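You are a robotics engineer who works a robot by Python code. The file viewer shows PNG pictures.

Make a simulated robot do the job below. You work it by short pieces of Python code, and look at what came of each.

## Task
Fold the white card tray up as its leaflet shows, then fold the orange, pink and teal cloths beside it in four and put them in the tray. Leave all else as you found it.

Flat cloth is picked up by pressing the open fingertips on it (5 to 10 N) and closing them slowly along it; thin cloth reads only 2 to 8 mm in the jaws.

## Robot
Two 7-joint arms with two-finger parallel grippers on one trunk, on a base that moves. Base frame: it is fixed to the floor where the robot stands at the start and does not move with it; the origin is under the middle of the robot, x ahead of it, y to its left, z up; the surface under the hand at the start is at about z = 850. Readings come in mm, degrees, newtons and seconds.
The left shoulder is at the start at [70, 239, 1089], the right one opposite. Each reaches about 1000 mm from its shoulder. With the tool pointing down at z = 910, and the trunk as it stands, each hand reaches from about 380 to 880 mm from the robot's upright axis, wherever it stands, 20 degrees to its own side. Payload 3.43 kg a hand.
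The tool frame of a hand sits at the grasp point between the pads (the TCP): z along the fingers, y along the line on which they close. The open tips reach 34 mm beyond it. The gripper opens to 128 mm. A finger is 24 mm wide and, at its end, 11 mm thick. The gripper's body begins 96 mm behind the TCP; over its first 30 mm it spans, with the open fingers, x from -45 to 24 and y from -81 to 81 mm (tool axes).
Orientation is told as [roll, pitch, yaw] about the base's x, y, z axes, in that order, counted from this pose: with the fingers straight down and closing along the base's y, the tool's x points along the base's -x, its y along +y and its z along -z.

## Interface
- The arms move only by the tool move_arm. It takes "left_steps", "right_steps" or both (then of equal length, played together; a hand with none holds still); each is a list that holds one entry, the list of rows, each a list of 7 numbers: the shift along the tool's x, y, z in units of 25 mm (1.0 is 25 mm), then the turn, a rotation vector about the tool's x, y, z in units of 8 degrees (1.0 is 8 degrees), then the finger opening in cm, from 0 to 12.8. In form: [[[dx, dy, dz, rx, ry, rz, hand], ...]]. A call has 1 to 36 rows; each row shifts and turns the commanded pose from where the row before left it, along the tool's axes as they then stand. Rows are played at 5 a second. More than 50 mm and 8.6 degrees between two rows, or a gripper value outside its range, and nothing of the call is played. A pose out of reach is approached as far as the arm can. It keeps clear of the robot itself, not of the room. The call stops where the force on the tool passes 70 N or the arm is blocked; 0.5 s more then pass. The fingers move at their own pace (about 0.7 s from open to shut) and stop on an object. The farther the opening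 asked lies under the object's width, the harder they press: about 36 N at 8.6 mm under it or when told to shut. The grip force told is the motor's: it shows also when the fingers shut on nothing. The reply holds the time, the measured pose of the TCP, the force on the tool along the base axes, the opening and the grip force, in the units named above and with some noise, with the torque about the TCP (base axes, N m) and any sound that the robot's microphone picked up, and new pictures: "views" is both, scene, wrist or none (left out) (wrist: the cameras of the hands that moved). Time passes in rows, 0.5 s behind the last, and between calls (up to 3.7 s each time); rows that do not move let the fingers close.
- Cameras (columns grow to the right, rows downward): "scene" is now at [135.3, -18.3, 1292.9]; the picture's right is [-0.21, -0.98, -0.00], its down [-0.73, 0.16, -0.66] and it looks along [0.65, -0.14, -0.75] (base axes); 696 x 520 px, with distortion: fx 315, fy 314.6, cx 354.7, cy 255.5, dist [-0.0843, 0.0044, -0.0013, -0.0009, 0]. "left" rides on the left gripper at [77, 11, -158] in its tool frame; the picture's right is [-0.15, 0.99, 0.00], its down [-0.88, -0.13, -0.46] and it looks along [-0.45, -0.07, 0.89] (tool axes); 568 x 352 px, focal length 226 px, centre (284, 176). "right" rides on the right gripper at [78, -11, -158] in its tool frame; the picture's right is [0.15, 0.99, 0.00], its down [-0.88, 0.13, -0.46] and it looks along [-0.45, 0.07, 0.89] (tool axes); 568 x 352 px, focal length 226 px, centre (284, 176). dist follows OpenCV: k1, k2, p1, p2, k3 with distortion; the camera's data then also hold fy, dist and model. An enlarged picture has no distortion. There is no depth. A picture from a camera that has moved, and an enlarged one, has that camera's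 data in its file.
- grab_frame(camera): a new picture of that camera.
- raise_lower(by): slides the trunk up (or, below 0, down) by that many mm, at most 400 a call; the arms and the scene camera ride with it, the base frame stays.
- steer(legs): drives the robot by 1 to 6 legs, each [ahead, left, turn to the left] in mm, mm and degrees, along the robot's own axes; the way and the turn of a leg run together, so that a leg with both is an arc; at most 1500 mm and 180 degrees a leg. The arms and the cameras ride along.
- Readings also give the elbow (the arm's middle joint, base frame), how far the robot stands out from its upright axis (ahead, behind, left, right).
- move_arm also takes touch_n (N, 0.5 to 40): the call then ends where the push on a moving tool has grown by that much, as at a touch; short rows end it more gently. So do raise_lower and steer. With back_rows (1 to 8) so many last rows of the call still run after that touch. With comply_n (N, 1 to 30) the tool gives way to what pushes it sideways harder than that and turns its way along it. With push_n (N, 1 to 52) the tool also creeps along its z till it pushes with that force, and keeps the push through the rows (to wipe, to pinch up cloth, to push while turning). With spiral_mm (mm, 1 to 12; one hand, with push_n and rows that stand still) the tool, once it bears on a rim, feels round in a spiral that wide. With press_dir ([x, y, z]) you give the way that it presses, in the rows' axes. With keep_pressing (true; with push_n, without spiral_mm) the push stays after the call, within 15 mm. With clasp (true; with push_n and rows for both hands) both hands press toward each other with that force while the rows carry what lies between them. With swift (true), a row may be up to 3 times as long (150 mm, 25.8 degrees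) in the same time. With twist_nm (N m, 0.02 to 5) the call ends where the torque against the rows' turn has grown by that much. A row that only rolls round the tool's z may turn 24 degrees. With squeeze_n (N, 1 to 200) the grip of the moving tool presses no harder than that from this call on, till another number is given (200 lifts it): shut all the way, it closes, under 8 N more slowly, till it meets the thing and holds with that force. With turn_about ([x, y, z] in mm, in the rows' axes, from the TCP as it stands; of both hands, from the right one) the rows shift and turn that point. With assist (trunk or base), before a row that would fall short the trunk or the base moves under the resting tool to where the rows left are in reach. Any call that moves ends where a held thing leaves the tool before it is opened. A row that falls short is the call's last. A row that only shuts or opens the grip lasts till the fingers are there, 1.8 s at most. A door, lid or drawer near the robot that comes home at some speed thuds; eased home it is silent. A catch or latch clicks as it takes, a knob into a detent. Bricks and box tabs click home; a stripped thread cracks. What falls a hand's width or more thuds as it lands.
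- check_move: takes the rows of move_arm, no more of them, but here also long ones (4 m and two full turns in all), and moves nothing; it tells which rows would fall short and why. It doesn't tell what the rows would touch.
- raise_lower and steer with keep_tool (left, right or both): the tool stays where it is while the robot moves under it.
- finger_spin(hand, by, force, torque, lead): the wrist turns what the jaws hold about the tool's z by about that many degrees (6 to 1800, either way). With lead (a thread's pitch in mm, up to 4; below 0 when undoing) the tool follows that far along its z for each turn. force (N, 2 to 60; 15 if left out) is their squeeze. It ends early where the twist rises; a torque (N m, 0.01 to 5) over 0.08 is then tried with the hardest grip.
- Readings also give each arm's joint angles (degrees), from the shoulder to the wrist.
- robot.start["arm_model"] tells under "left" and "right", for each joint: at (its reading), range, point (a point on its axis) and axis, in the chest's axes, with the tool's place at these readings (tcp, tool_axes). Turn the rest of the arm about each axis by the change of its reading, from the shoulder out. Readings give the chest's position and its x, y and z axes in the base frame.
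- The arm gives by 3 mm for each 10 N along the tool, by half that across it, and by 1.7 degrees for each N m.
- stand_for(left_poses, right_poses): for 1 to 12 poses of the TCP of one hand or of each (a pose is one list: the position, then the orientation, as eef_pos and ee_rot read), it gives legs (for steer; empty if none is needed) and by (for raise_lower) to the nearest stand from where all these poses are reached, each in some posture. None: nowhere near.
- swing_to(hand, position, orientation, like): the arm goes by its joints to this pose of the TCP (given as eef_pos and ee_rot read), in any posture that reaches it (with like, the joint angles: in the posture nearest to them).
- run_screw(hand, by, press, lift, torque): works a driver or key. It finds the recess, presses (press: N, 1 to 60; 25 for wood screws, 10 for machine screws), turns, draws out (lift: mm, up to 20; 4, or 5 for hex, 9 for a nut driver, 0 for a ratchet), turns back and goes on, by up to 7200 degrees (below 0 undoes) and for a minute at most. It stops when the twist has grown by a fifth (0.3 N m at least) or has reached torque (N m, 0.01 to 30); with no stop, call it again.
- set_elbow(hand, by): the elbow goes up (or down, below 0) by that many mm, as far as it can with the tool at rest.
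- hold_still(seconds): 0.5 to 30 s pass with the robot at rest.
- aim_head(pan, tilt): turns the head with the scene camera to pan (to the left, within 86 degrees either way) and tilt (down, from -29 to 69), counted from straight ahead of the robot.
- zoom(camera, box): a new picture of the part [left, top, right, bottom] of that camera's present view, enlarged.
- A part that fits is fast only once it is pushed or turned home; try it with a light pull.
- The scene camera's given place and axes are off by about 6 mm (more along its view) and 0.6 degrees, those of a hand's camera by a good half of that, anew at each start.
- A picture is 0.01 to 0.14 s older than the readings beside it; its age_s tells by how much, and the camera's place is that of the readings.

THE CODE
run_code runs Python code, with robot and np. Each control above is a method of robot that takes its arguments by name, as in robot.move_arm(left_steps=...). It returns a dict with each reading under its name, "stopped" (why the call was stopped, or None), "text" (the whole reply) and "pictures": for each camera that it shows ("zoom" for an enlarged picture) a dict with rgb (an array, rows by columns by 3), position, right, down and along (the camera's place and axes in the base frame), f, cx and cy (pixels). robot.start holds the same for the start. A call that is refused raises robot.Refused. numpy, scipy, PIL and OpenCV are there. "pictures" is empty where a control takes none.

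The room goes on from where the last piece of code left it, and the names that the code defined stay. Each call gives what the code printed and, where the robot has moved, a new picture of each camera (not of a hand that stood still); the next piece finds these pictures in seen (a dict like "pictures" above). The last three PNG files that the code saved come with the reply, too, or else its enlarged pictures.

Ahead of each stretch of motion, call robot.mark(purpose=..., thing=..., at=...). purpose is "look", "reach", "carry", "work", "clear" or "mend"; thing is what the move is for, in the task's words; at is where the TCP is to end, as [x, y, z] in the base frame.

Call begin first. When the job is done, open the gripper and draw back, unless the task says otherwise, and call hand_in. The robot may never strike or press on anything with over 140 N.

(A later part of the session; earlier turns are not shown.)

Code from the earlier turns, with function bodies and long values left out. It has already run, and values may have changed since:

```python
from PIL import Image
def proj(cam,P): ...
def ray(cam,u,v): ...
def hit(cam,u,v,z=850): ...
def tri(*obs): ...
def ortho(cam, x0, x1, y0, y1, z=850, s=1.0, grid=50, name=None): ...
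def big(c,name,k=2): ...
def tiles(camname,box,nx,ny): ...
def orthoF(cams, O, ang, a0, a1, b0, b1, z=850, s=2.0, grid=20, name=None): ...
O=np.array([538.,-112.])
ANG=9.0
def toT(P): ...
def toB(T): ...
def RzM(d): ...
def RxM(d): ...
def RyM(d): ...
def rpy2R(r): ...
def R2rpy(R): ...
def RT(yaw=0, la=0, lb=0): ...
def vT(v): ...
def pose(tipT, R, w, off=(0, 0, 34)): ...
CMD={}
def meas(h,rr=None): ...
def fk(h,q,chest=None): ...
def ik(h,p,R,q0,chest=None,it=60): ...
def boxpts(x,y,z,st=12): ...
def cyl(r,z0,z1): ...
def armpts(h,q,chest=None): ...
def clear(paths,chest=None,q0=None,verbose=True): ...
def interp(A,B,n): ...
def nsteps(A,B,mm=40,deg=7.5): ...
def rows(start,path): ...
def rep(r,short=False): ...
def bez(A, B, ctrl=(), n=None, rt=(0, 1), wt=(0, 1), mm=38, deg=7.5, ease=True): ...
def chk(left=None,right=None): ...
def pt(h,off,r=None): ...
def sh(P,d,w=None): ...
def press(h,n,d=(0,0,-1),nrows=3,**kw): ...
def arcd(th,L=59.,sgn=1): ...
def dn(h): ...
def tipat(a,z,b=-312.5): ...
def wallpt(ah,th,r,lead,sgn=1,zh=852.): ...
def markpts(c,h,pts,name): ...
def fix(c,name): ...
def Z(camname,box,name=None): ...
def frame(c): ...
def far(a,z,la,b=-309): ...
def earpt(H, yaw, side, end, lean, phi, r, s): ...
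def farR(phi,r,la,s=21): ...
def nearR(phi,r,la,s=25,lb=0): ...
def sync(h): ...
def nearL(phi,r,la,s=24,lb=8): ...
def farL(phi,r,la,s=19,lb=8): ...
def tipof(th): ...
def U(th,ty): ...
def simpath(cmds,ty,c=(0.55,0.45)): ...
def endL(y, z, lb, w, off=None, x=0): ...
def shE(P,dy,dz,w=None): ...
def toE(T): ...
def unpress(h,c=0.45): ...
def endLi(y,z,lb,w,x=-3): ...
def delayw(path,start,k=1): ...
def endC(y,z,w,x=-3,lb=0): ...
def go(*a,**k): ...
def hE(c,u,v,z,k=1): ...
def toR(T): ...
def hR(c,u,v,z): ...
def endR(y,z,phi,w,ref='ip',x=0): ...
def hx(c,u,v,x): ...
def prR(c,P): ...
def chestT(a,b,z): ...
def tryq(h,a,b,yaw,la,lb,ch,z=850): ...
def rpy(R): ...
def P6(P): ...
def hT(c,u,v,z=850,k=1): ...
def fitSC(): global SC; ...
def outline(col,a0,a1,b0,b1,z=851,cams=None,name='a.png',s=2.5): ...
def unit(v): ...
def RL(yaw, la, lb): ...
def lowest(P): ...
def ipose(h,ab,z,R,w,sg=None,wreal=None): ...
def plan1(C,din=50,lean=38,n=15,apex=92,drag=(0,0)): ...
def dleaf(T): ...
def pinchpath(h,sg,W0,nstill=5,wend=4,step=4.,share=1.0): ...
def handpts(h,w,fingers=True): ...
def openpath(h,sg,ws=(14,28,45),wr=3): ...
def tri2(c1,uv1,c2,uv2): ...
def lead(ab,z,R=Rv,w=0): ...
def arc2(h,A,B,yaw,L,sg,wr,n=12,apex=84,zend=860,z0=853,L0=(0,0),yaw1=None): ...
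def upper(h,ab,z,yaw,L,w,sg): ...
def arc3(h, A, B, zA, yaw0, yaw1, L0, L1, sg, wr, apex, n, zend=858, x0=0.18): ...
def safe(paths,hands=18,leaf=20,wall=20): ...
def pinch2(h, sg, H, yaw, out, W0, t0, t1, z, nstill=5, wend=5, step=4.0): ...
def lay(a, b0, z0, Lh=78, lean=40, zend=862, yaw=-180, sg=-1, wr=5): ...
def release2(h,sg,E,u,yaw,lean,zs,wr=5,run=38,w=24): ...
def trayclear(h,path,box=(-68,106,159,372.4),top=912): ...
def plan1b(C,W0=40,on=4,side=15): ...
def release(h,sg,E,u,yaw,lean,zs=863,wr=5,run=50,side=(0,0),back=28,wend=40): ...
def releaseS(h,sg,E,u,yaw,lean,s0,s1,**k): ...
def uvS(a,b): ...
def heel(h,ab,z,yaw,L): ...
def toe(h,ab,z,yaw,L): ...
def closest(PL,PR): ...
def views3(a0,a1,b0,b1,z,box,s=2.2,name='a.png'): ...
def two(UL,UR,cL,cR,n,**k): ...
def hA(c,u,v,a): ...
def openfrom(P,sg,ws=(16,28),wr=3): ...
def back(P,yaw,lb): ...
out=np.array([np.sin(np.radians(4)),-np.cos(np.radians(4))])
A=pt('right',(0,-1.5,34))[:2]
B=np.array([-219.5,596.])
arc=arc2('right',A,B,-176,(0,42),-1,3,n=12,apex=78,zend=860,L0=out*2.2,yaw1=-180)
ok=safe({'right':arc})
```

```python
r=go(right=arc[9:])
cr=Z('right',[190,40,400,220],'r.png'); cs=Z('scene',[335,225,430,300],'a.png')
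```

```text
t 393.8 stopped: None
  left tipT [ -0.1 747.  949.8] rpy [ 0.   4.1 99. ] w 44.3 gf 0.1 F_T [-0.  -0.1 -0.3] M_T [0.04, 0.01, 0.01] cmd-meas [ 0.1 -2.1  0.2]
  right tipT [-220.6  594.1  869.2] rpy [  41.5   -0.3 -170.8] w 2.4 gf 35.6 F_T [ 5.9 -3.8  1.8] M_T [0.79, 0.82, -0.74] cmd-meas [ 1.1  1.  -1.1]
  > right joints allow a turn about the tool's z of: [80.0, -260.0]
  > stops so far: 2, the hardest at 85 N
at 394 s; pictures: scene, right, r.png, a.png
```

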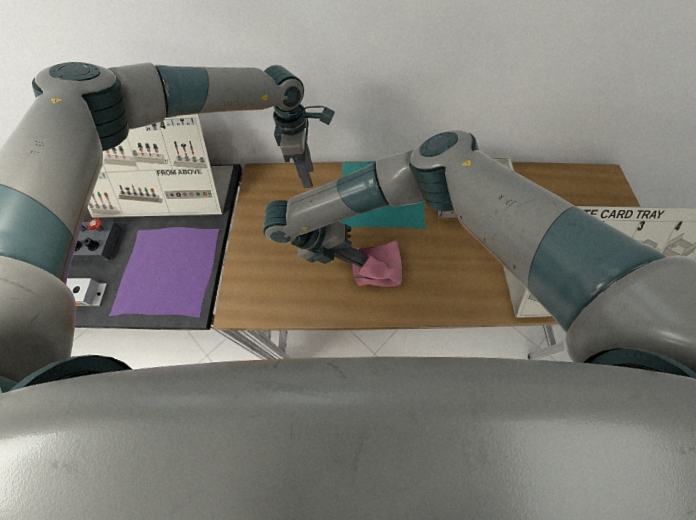

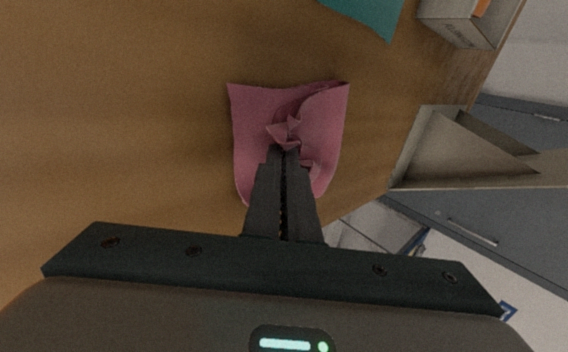

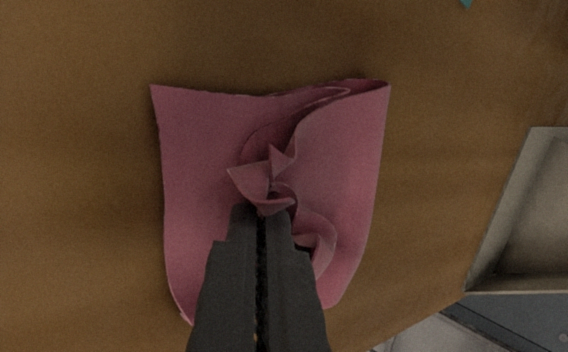

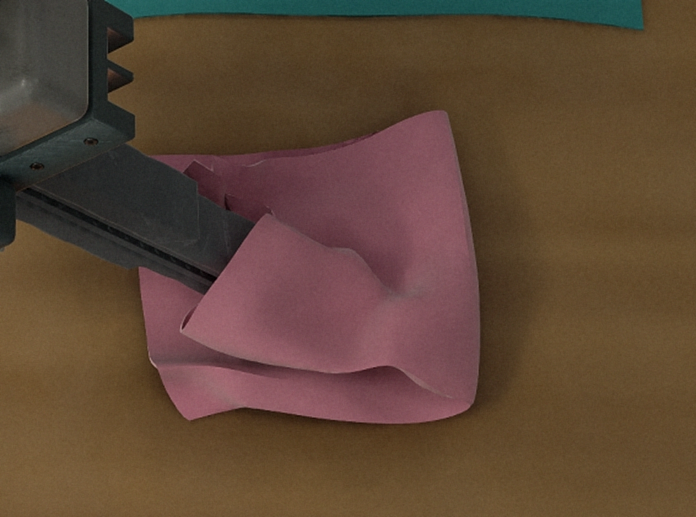

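```python
o=openfrom(CMD['right'],-1,ws=(14,24),wr=3)
t=toT(o[-1][0]+o[-1][1][:,2]*34)
o+=[pose(t+d,RL(-180,0,l),24) for d,l in(((0,10,-1),42),((0,24,-2),40),((0,38,-2),36),((0,52,0),30),((0,62,10),23),((0,66,26),16))]
print([round(float(lowest(P))) for P in o])
ok=safe({'right':o})
if ok:
    robot.mark(purpose='clear',thing='pink cloth: let go after the second fold',at=o[-1][0].tolist())
    r=go(right=o)
    cr=Z('right',[230,40,440,220],'r.png'); cs=Z('scene',[335,225,430,300],'a.png')
```

```text
[860, 860, 859, 859, 860, 864, 876, 895]
{'left ik': (0, 0), 'left hand-leaf': (204, 0), 'left arm-leaf': (225, 0), 'left wall': (77, 0), 'left table': (99, 0), 'right ik': (0, 7), 'right hand-leaf': (266, 3), 'right arm-leaf': (166, 7), 'right wall': (272, 0), 'right table': (9, 3), 'hands': (34, 7)}
right q [  70.     1.4 -107.2   90.6 -109.7   89.4   95. ] elbow T [-221.1  406.7 1267.9]
8 rows: every row is in reach
t 396.0 stopped: None
  left tipT [ -0.2 746.8 949.8] rpy [ 0.1  4.1 99. ] w 44.3 gf 0.0 F_T [-0.5 -0.1  0.3] M_T [0.03, -0.08, 0.02] cmd-meas [ 0.1 -1.9  0.2]
  right tipT [-220.2  652.3  902.8] rpy [  15.6    0.  -170.9] w 24.3 gf 0.0 F_T [ 1.9 -1.   0.2] M_T [0.19, 0.35, -0.13] cmd-meas [ 0.7  1.1 -1.4]
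  > right joints allow a turn about the tool's z of: [90.0, -270.0]
  > stops so far: 2, the hardest at 85 N
at 396 s; pictures: scene, right, r.png, a.png
```

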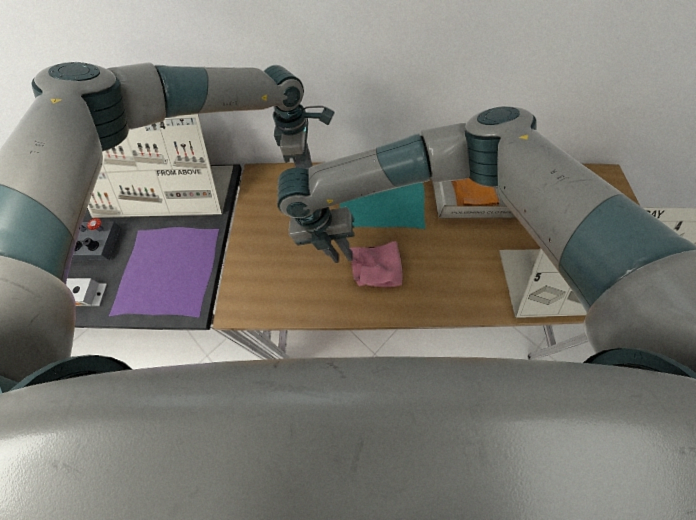

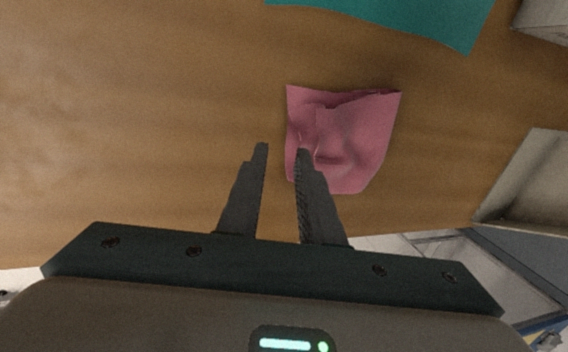

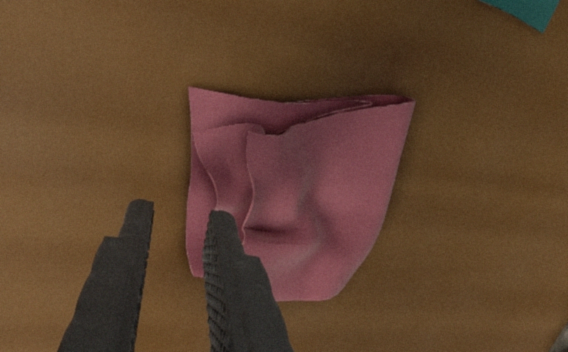

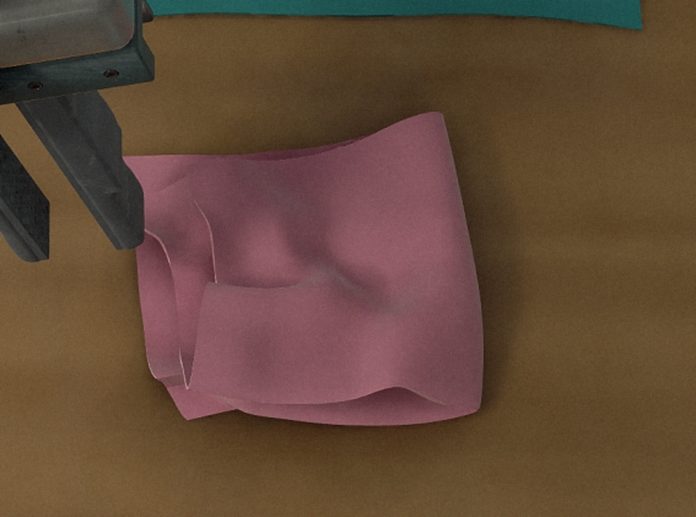

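```python
cs=Z('scene',[345,235,410,295],'a.png'); cr=Z('right',[270,75,410,205],'r.png')
Is=[orthoF([c],O,ANG,-300,-140,490,660,858,4,20) for c in (cs,cr)]
W=Image.new('RGB',(Is[0].width*2,Is[0].height))
for i,I in enumerate(Is): W.paste(I,(i*I.width,0))
W.save('b.png')
```

```text
at 396 s; pictures: a.png, r.png, b.png
```

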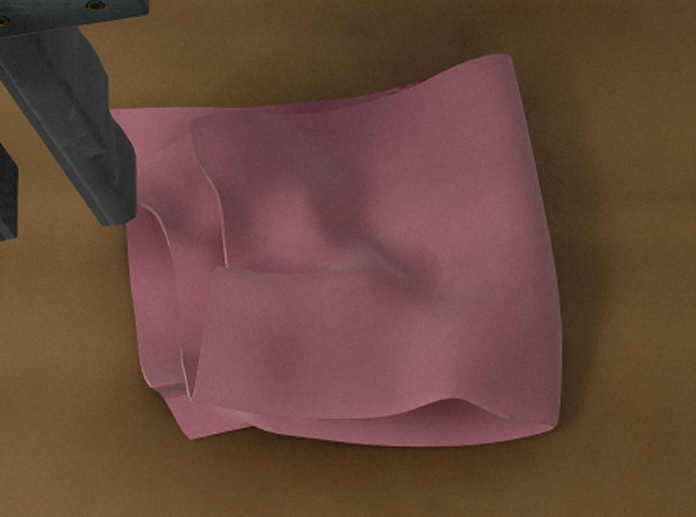

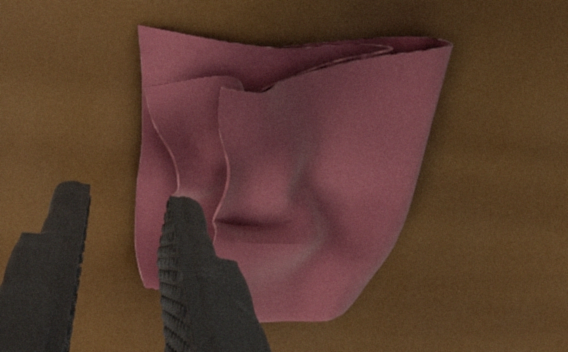

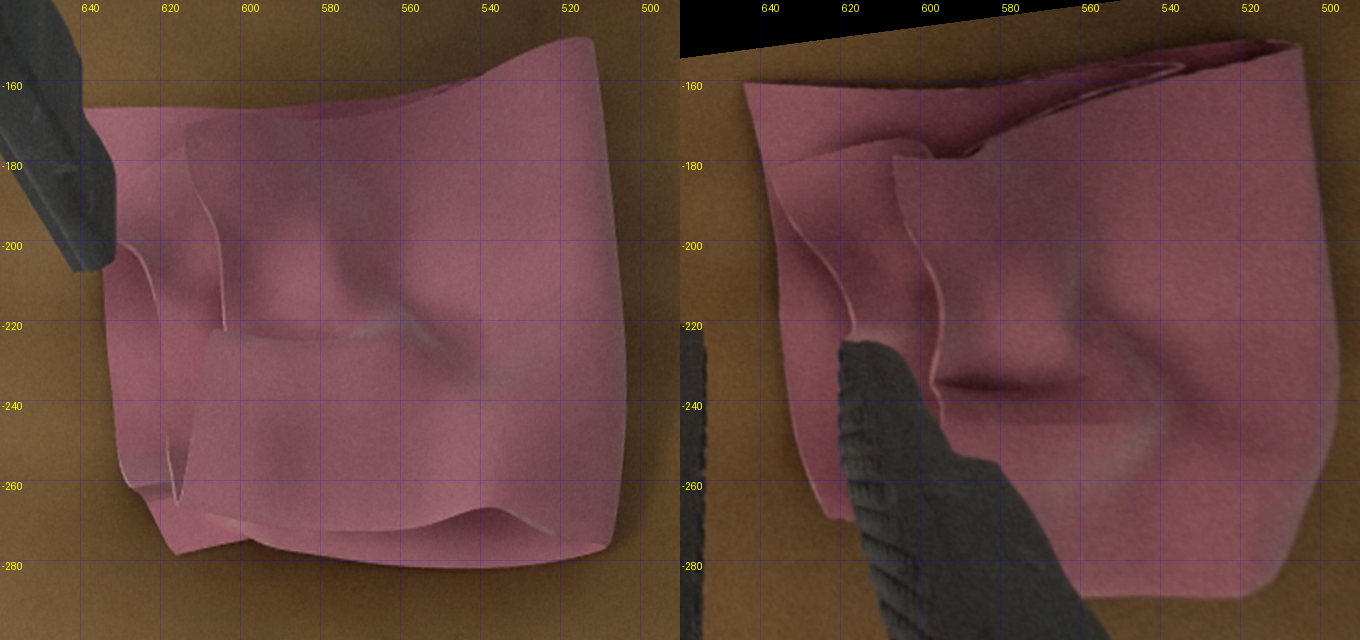

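```python
W0=48; H=np.array([-241.,564.]); out=np.array([-1.,0])
PH=ipose('right',H,884,RL(-90,-3.5,0),W0,sg=1)
tR=toT(CMD['right'][0])
p=bez(CMD['right'],PH,[tR+[-10,-30,12],toT(PH[0])+[0,10,18]],mm=40,deg=8.3,wt=(0.2,0.9))
print(len(p),[round(float(lowest(P))) for P in p])
ok=safe({'right':p})
if ok:
    robot.mark(purpose='reach',thing='pink cloth: near side of the packet',at=sh(PH,(0,0,-30))[0].tolist())
    r=go(right=p)
    views3(-320,-140,480,660,862,[345,235,410,300],s=2.5)
```

```text
11 [897, 898, 900, 900, 899, 896, 892, 888, 885, 882, 880]
{'left ik': (0, 0), 'left hand-leaf': (204, 0), 'left arm-leaf': (225, 0), 'left wall': (77, 0), 'left table': (99, 0), 'right ik': (0, 10), 'right hand-leaf': (276, 7), 'right arm-leaf': (138, 6), 'right wall': (278, 0), 'right table': (30, 10), 'hands': (42, 0)}
right q [  78.9   17.7 -124.9  115.6 -122.9   63.    20.3] elbow T [-216.2  280.7 1324.8]
11 rows: every row is in reach
t 398.6 stopped: None
  left tipT [ -0.  746.5 949.8] rpy [ 0.   4.1 99. ] w 44.3 gf 0.1 F_T [-0.3  0.2  0.3] M_T [-0.04, -0.04, 0.02] cmd-meas [ 0.  -1.6  0.2]
  right tipT [-265.5  562.2  883.2] rpy [  3.4   0.2 -80.9] w 48.3 gf 0.1 F_T [ 0.2 -0.3  0.3] M_T [0.06, 0.07, 0.01] cmd-meas [ 0.5  1.9 -0.6]
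  > right joints allow a turn about the tool's z of: [210.0, -210.0]
  > stops so far: 2, the hardest at 85 N
at 399 s; pictures: scene, right, a.png
```

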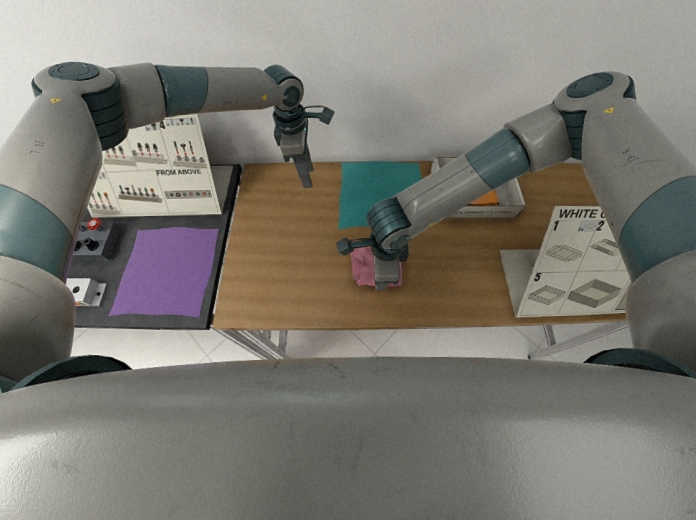

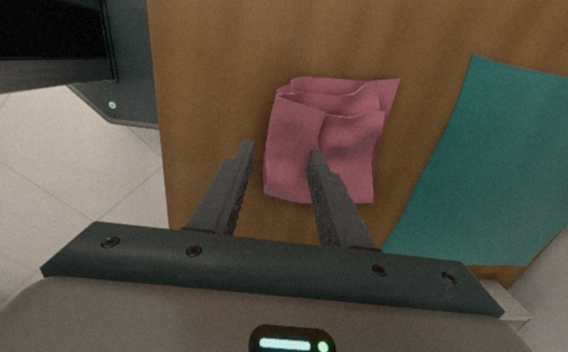

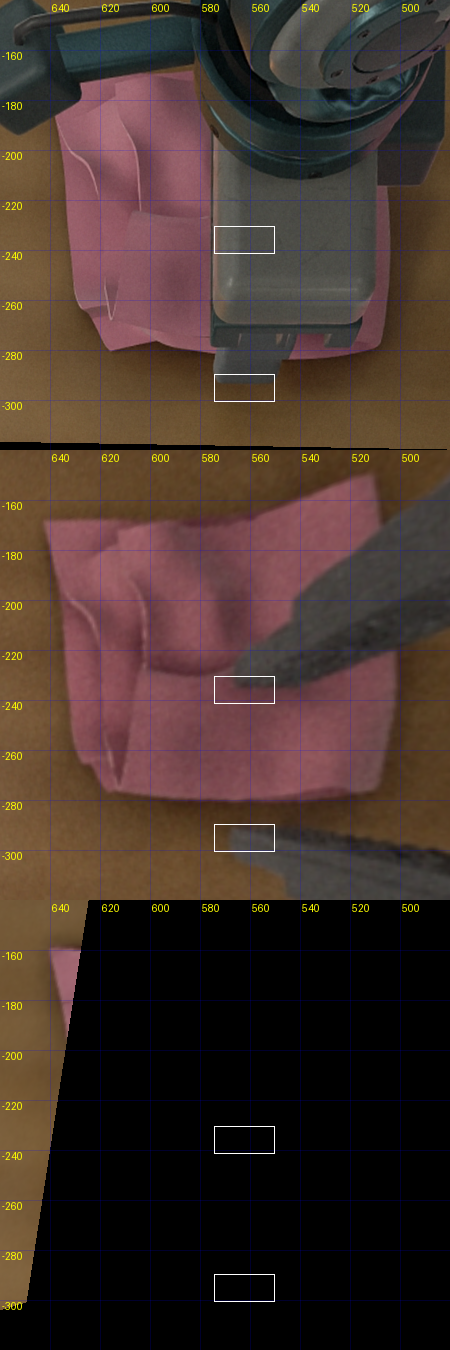

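```python
H=np.array([-240.5,565.])
P0=ipose('right',H,865,RL(-90,-3.5,0),W0,sg=1)
robot.mark(purpose='work',thing='pink cloth: pinch the packet',at=sh(P0,(20,0,-11))[0].tolist())
r=go(right=interp(CMD['right'],P0,2),show=False)
q=pinch2('right',1,H,-90,out,W0,3.5,6,865,nstill=5,wend=7)
r=go(right=q,push_n=8)
cr=Z('right',[200,70,370,200],'r.png'); cs=Z('scene',[345,240,410,300],'a.png')
```

```text
t 403.1 stopped: None
  left tipT [ -0.3 746.7 949.8] rpy [ 0.   4.1 99. ] w 44.3 gf 0.0 F_T [-0.4 -0.1  0.2] M_T [0.04, -0.07, 0.02] cmd-meas [ 0.3 -1.8  0.2]
  right tipT [-244.3  564.7  853.8] rpy [  5.9   0.3 -81. ] w 5.7 gf 26.8 F_T [-2.6  0.   8.6] M_T [-0.02, -0.09, -0.06] cmd-meas [0. 0. 0.]
  > right joints allow a turn about the tool's z of: [210.0, -210.0]
  > stops so far: 2, the hardest at 85 N
at 403 s; pictures: scene, right, r.png, a.png
```

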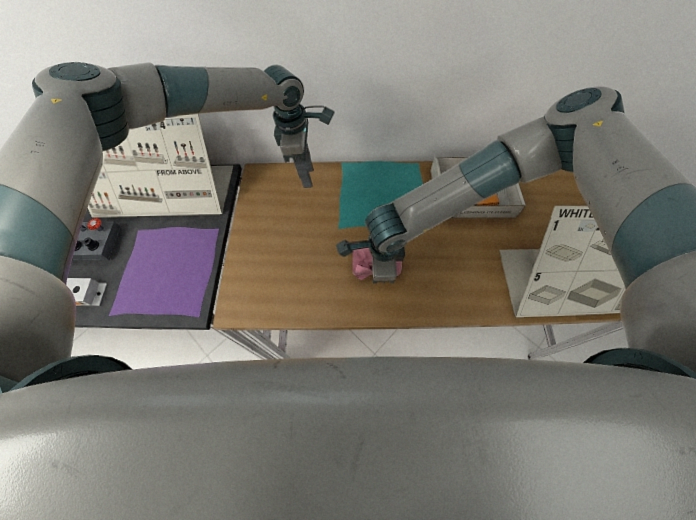

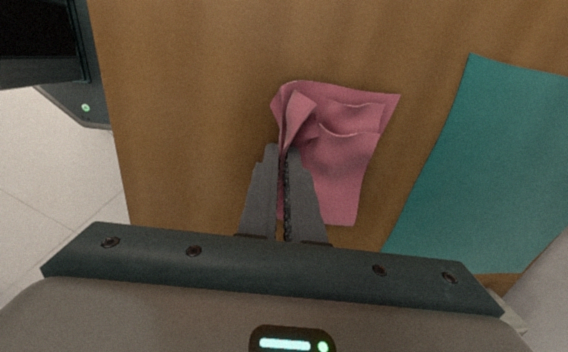

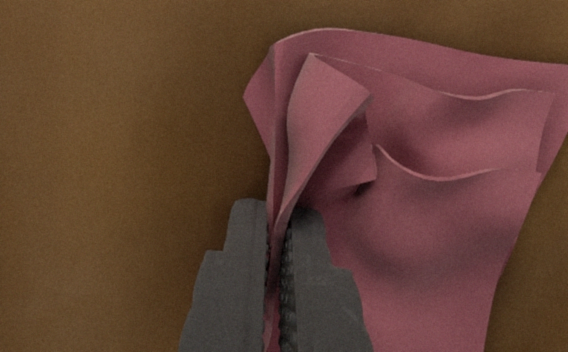

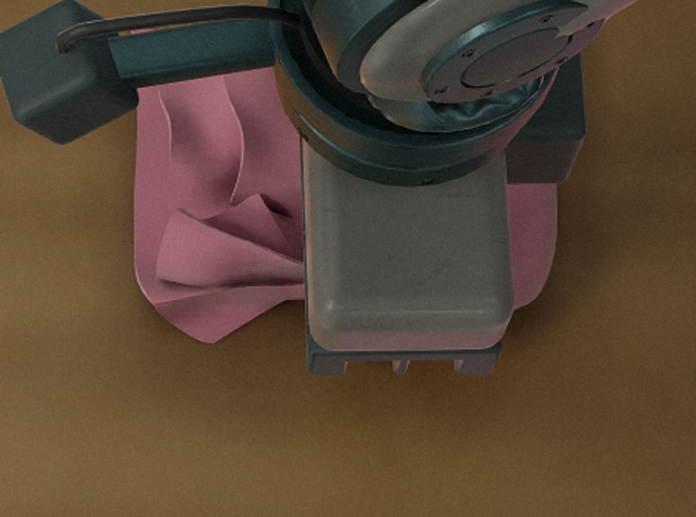

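```python
unpress('right')
tR=toT(CMD['right'][0])
TOP=pose([15,222,1022],RL(-180,0,10),0)
car=bez(CMD['right'],TOP,[tR+[15,0,120],tR+[70,-40,215],toT(TOP[0])+[-30,70,25]],n=17,rt=(0.16,0.98))
print([np.round(toT(P[0]+P[1][:,2]*34)).astype(int).tolist() for P in car])
print(max(nsteps(x,y,48,8.4) for x,y in zip([CMD['right']]+car[:-1],car)))
LP=[(210,992,12),(209,968,14),(218,948,18),(238,932,22),(260,914,26),(280,896,30),(293,881,33),(299,871,34)]
ly=[pose([15,b,z],RL(-180,0,l),0) for b,z,l in LP]
print([round(float(lowest((P[0],P[1],6)))) for P in ly])
ok=safe({'right':car+ly}); trayclear('right',[(P[0],P[1],6) for P in ly])
if ok:
    robot.mark(purpose='carry',thing='pink cloth to the tray',at=ly[-1][0].tolist())
    r=go(right=car[:6])
    cr=Z('right',[200,60,380,200],'r.png'); cs=Z('scene',[350,200,440,290],'a.png')
```

```text
[[-241, 564, 864], [-238, 564, 880], [-234, 561, 898], [-227, 556, 920], [-217, 547, 944], [-201, 532, 969], [-180, 509, 993], [-154, 477, 1013], [-124, 439, 1027], [-92, 396, 1035], [-62, 354, 1038], [-37, 316, 1038], [-18, 285, 1035], [-4, 261, 1032], [5, 244, 1028], [11, 231, 1025], [15, 222, 1022]]
2
[989, 965, 944, 927, 908, 889, 873, 863]
{'left ik': (0, 0), 'left hand-leaf': (204, 0), 'left arm-leaf': (225, 0), 'left wall': (77, 0), 'left table': (99, 0), 'right ik': (0, 24), 'right hand-leaf': (155, 11), 'right arm-leaf': (124, 24), 'right wall': (38, 24), 'right table': (13, 0), 'hands': (113, 7)}
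right q [  75.3   13.4 -124.6   51.1 -103.8   75.6   50. ] elbow T [-217.7  312.1 1297.8]
25 rows: every row is in reach
tray clearance 18
t 405.3 stopped: None
  left tipT [ -0.3 746.6 949.7] rpy [ 0.1  4.1 99. ] w 44.3 gf 0.1 F_T [-0.4 -0.  -0.1] M_T [0.02, -0.06, 0.02] cmd-meas [ 0.2 -1.7  0.3]
  right tipT [-201.9  531.   970.7] rpy [   6.5   -0.5 -102.1] w 3.8 gf 35.9 F_T [ 0.1 -0.8 -0.4] M_T [0.15, 0.03, 0.04] cmd-meas [ 0.5  0.9 -1.6]
  > right joints allow a turn about the tool's z of: [170.0, -210.0]
  > stops so far: 2, the hardest at 85 N
at 406 s; pictures: scene, right, r.png, a.png
```

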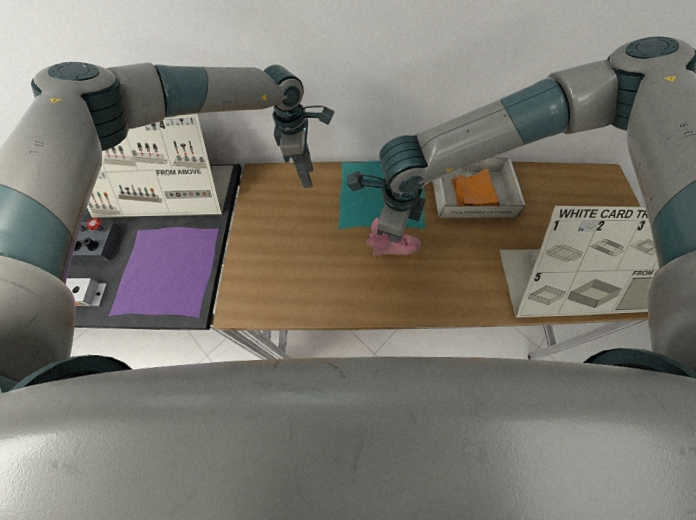

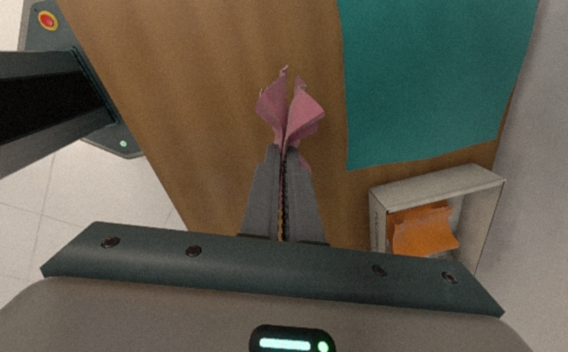

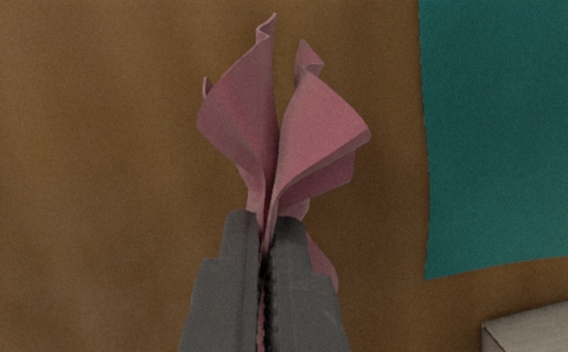

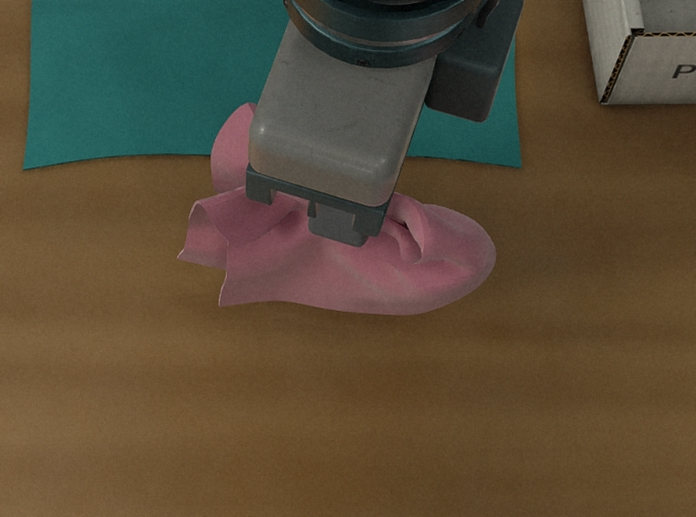

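```python
tR=toT(CMD['right'][0])
TOP=pose([15,216,1003],RL(-180,0,11),0)
car2=bez(CMD['right'],TOP,[tR+[50,-60,70],toT(TOP[0])+[-15,35,60]],n=13,rt=(0,0.9))
print([np.round(toT(P[0]+P[1][:,2]*34)).astype(int).tolist() for P in car2])
print(max(nsteps(x,y,48,8.4) for x,y in zip([CMD['right']]+car2[:-1],car2)))
ok=safe({'right':car2}) and max(nsteps(x,y,49.5,8.5) for x,y in zip([CMD['right']]+car2[:-1],car2))==1
if ok:
    r=go(right=car2)
    cr=Z('right',[170,40,420,230],'r.png'); cs=Z('scene',[425,135,545,225],'a.png')
```

```text
[[-195, 524, 977], [-186, 512, 987], [-172, 493, 998], [-153, 467, 1010], [-127, 430, 1022], [-96, 387, 1032], [-64, 341, 1037], [-35, 299, 1036], [-14, 266, 1032], [0, 244, 1025], [8, 229, 1017], [13, 221, 1010], [15, 216, 1003]]
2
{'left ik': (0, 0), 'left hand-leaf': (204, 0), 'left arm-leaf': (225, 0), 'left wall': (77, 0), 'left table': (99, 0), 'right ik': (0, 12), 'right hand-leaf': (148, 6), 'right arm-leaf': (180, 12), 'right wall': (38, 12), 'right table': (126, 0), 'hands': (112, 2)}
right q [  88.    38.9 -113.    70.4  -92.9   72.5   33.7] elbow T [-269.7  139.3 1397.8]
13 rows: every row is in reach
at 406 s; pictures: scene
```

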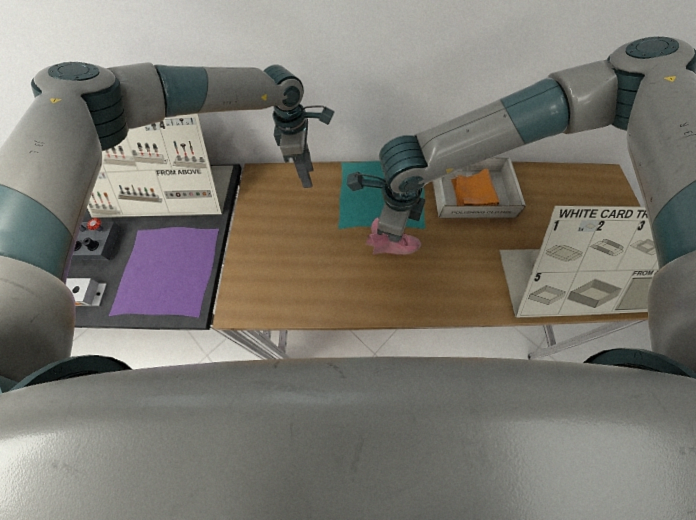

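```python
car2=bez(CMD['right'],TOP,[tR+[50,-60,75],toT(TOP[0])+[-15,35,65]],mm=44,rt=(0,0.85))
print(len(car2))
if safe({'right':car2}):
    r=go(right=car2)
    cr=Z('right',[170,40,420,230],'r.png'); cs=Z('scene',[425,135,545,225],'a.png')
```

```text
17
{'left ik': (0, 0), 'left hand-leaf': (204, 0), 'left arm-leaf': (225, 0), 'left wall': (77, 0), 'left table': (99, 0), 'right ik': (0, 16), 'right hand-leaf': (148, 8), 'right arm-leaf': (179, 16), 'right wall': (38, 16), 'right table': (124, 0), 'hands': (111, 3)}
right q [  87.9   38.9 -112.7   70.4  -93.1   72.6   33.7] elbow T [-269.9  139.1 1397.1]
17 rows: every row is in reach
t 410.8 stopped: None
  left tipT [ -0.1 746.  949.8] rpy [ 0.1  4.  99. ] w 44.3 gf 0.1 F_T [-0.  -0.3 -0.5] M_T [0.07, -0.0, 0.0] cmd-meas [ 0.  -1.   0.2]
  right tipT [  14.7  215.1 1003.9] rpy [  11.     0.1 -170.8] w 3.8 gf 36.2 F_T [ 1.4 -0.2  0.5] M_T [0.07, 0.28, -0.02] cmd-meas [ 0.4  0.9 -0.9]
  > right joints allow a turn about the tool's z of: [140.0, -200.0]
  > stops so far: 2, the hardest at 85 N
at 411 s; pictures: scene, right, r.png, a.png
```

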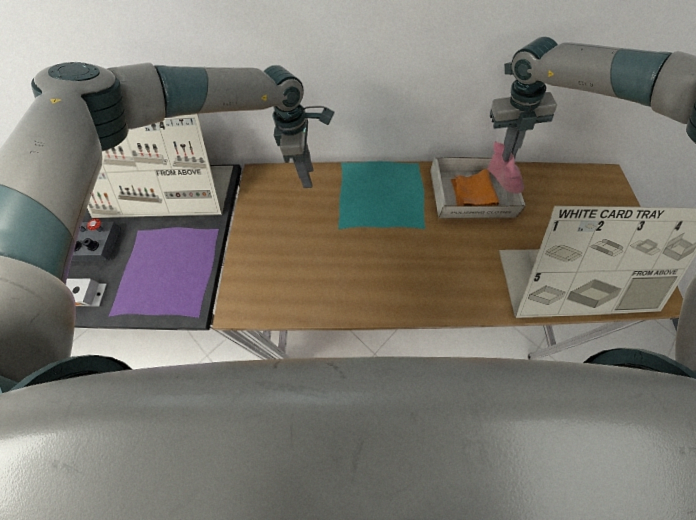

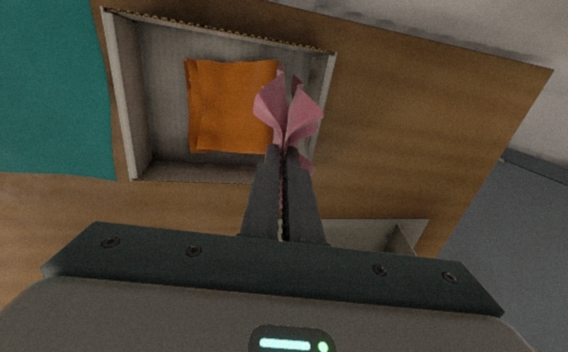

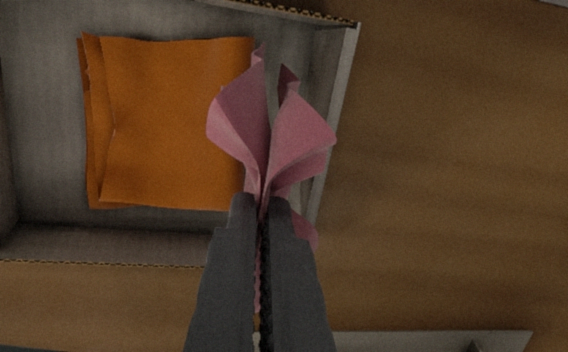

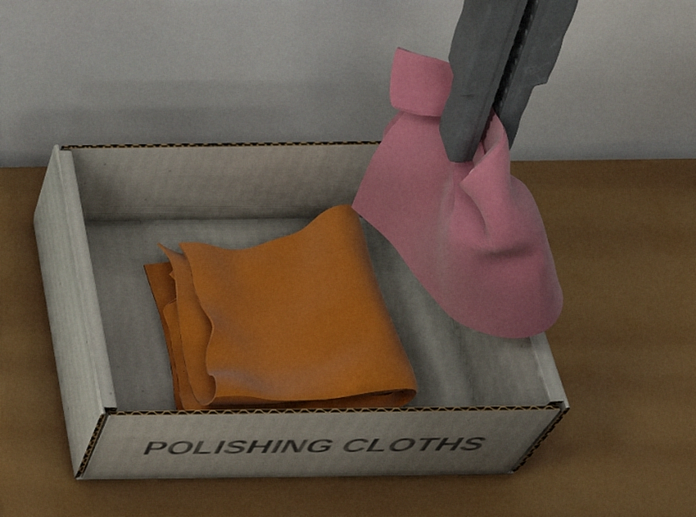

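```python
def hB(c,u,v,b):
    p0=toT(c['position']); p1=toT(c['position']+unit(ray(c,u,v))*500); return np.round(p0+(p1-p0)*(b-p0[1])/(p1[1]-p0[1]),1)
for b in(200,212,224): print(b,[hB(cs,u,v,b).tolist() for u,v in((520,337),(562,305),(355,205),(398,48),(455,320))])
for z in(910,930,960,990): print(z,[np.round(hT(cr,u,v,z),1).tolist() for u,v in((262,43),(283,65),(208,125),(336,137),(317,245))])
print('orange',[np.round(hT(cr,u,v,z),1).tolist() for u,v,z in((82,35,856),(88,207,853),(252,38,872),(235,210,865))])
print(tri2(cs,(355,205),cr,(262,43)))
```

```text
200 [[-71.6, 200.0, 964.4], [-81.7, 200.0, 999.5], [107.2, 200.0, 859.5], [142.5, 200.0, 941.1], [-24.7, 200.0, 919.4]]
212 [[-85.8, 212.0, 982.5], [-95.6, 212.0, 1016.6], [87.9, 212.0, 880.6], [122.2, 212.0, 959.8], [-40.3, 212.0, 938.8]]
224 [[-100.0, 224.0, 1000.6], [-109.5, 224.0, 1033.7], [68.6, 224.0, 901.6], [102.0, 224.0, 978.6], [-55.9, 224.0, 958.1]]
910 [[92.2, 207.4, 910.0], [81.9, 192.1, 910.0], [39.6, 235.4, 910.0], [41.8, 146.1, 910.0], [-42.9, 141.5, 910.0]]
930 [[92.2, 211.3, 930.0], [82.7, 197.1, 930.0], [43.5, 237.4, 930.0], [45.4, 154.4, 930.0], [-33.2, 150.1, 930.0]]
960 [[92.4, 217.2, 960.0], [83.9, 204.7, 960.0], [49.2, 240.3, 960.0], [51.0, 166.9, 960.0], [-18.6, 163.1, 960.0]]
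990 [[92.5, 223.2, 990.0], [85.2, 212.3, 990.0], [55.0, 243.3, 990.0], [56.5, 179.4, 990.0], [-4.1, 176.1, 990.0]]
orange [[78.4, 319.3, 856.0], [-47.1, 319.9, 853.0], [94.0, 207.2, 872.0], [-36.0, 202.0, 865.0]]
[ 93.5 204.  873.6]
at 411 s; pictures: none, as the robot has not moved
```

```python
LP=[(214,983,13),(219,961,16),(236,940,20),(258,918,25),(279,898,29),(294,882,33),(302,872,35)]
ly=[pose([16,b,z],RL(-180,0,l),0) for b,z,l in LP]
ok=safe({'right':ly}) and trayclear('right',[(P[0],P[1],5) for P in ly])>8
if ok:
    robot.mark(purpose='carry',thing='pink cloth: lay it in the tray',at=ly[-1][0].tolist())
    r=go(right=ly)
    cr=Z('right',[190,40,420,230],'r.png'); cs=Z('scene',[425,145,535,225],'a.png')
```

```text
{'left ik': (0, 0), 'left hand-leaf': (204, 0), 'left arm-leaf': (225, 0), 'left wall': (77, 0), 'left table': (99, 0), 'right ik': (0, 6), 'right hand-leaf': (175, 2), 'right arm-leaf': (123, 5), 'right wall': (37, 6), 'right table': (16, 6), 'hands': (127, 6)}
right q [  74.6   12.9 -123.1   50.7 -105.6   77.3   50.3] elbow T [-216.7  314.9 1293.3]
7 rows: every row is in reach
tray clearance 15
t 413.6 stopped: None
  left tipT [ -0.1 747.  949.6] rpy [ 0.1  4.1 99.1] w 44.3 gf 0.1 F_T [ 0.3  0.2 -0.6] M_T [-0.01, 0.05, 0.0] cmd-meas [ 0.1 -2.1  0.4]
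  right tipT [ 16.3 302.8 873.5] rpy [  34.7    0.2 -171. ] w 3.8 gf 36.0 F_T [ 4.9 -2.6  2. ] M_T [0.66, 0.78, -0.53] cmd-meas [-0.2 -0.6 -1.6]
  > right joints allow a turn about the tool's z of: [120.0, -220.0]
  > stops so far: 2, the hardest at 85 N
at 414 s; pictures: scene, right, r.png, a.png
```

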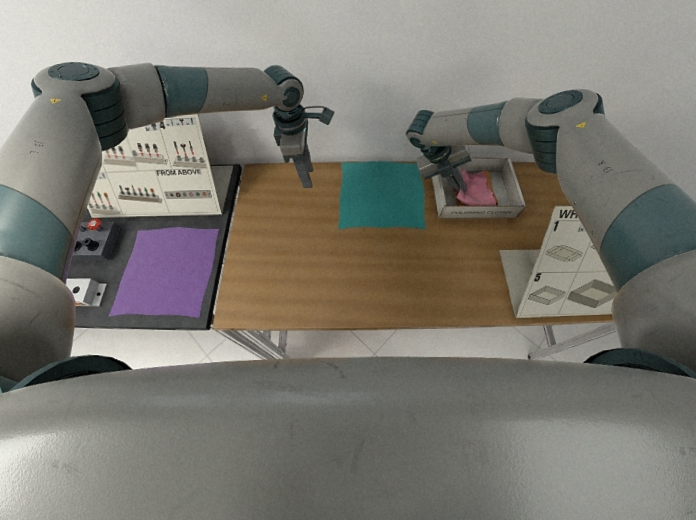

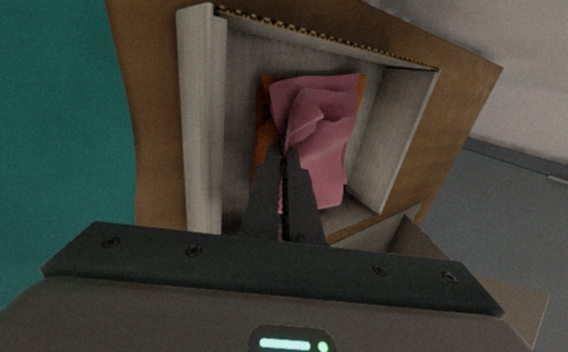

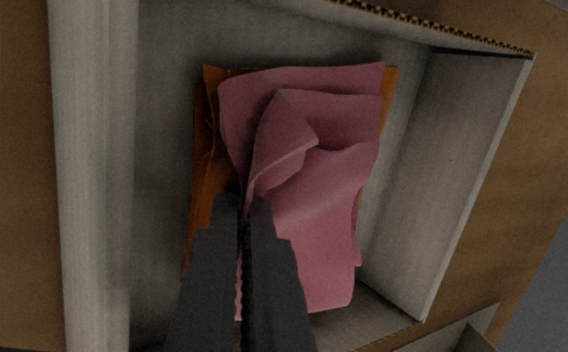

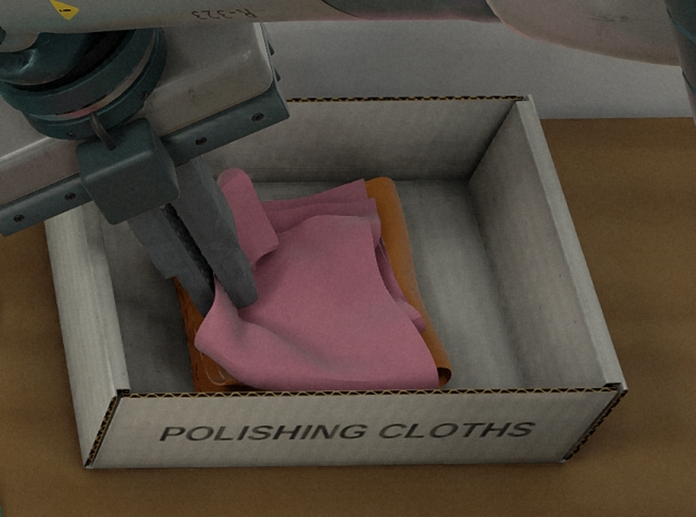

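```python
o=openfrom(CMD['right'],-1,ws=(14,22),wr=4)
print('upper pad',toT(o[-1][0]+o[-1][1]@np.array([0,11,34.])))
for b,z,l in((292,886,29),(300,884,22),(310,882,15),(320,881,8),(326,884,4),(330,905,3),(334,935,3)):
    o.append(upper('right',(16,b),z,-180,(0,l),22,-1))
print([round(float(lowest(P))) for P in o])
for P in o: trayclear('right',[P])
ok=safe({'right':o})
```

```text
upper pad [ 16.  285.6 883.5]
[865, 865, 870, 872, 873, 876, 882, 903, 933]
tray clearance 16
tray clearance 16
tray clearance 19
tray clearance 18
tray clearance 14
tray clearance 9
tray clearance 9
tray clearance 9
tray clearance 22
{'left ik': (0, 0), 'left hand-leaf': (204, 0), 'left arm-leaf': (225, 0), 'left wall': (77, 0), 'left table': (99, 0), 'right ik': (0, 8), 'right hand-leaf': (177, 6), 'right arm-leaf': (101, 6), 'right wall': (37, 8), 'right table': (15, 1), 'hands': (131, 0)}
right q [  79.8   30.5 -108.    67.8  -92.2   67.    39.5] elbow T [-243.4  194.5 1345.4]
9 rows: every row is in reach
at 414 s; pictures: scene
```

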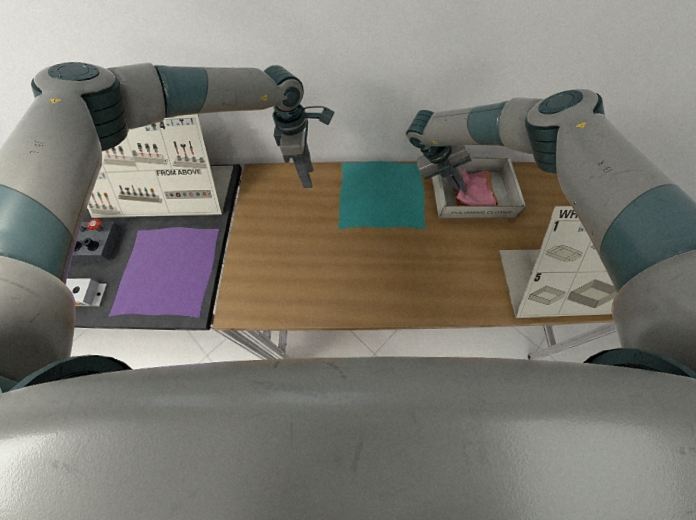

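```python
robot.mark(purpose='clear',thing='pink cloth: let go in the tray',at=o[-1][0].tolist())
r=go(right=o)
cr=Z('right',[220,40,450,230],'r.png'); cs=Z('scene',[425,145,535,225],'a.png')
```

```text
t 416.7 stopped: None
  left tipT [ -0.  746.4 949.6] rpy [ 0.1  4.1 99. ] w 44.3 gf 0.0 F_T [-0.3  0.  -0.1] M_T [-0.0, -0.03, 0.0] cmd-meas [-0.  -1.4  0.4]
  right tipT [ 15.3 345.2 935.8] rpy [   2.8    0.  -171. ] w 21.6 gf 0.0 F_T [ 0.8 -0.2  0.7] M_T [0.05, 0.15, -0.03] cmd-meas [ 0.7 -0.1 -1.4]
  > right joints allow a turn about the tool's z of: [130.0, -210.0]
  > stops so far: 2, the hardest at 85 N
at 417 s; pictures: scene, right, r.png, a.png
```

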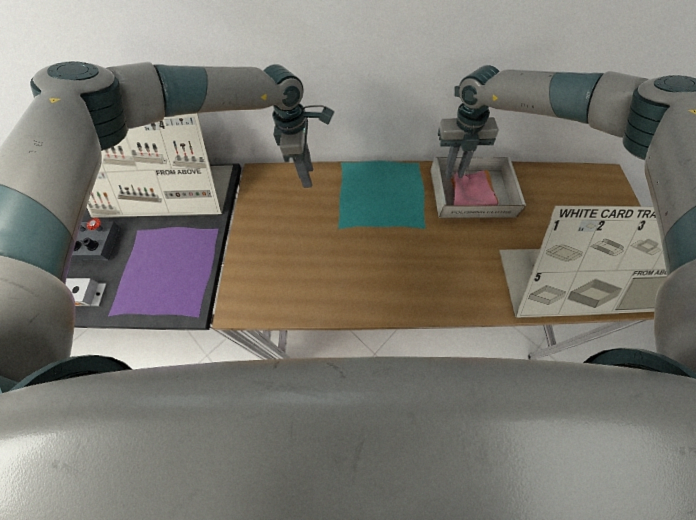

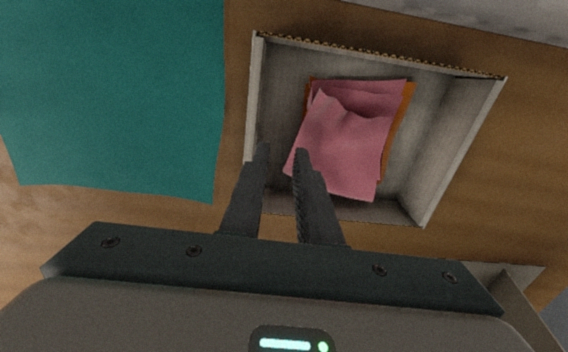

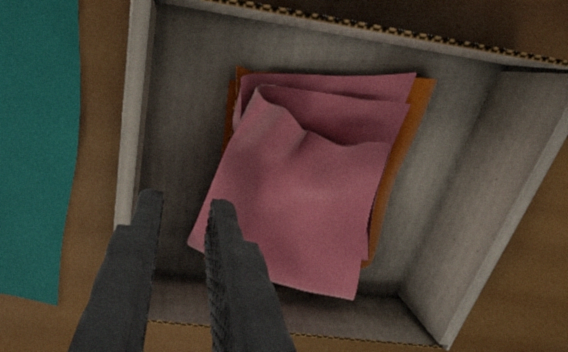

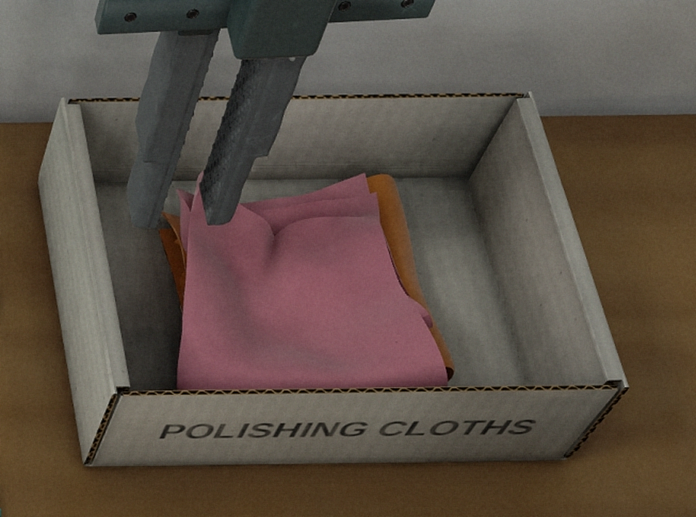

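```python
CT=outline('teal',-130,165,395,690,852)
c1=frame('left'); c2=frame('right')
Is=[orthoF([c],O,ANG,-130,165,395,690,852,2.2,20) for c in (c1,c2)]
W=Image.new('RGB',(Is[0].width*2,Is[0].height))
for i,I in enumerate(Is): W.paste(I,(i*I.width,0))
W.save('b.png')
```

```text
teal {'FL': [144.8, 662.6], 'FR': [138.8, 417.0], 'NL': [-104.0, 670.2], 'NR': [-108.0, 427.0]} area cm2 604
at 417 s; pictures: a.png, b.png
```

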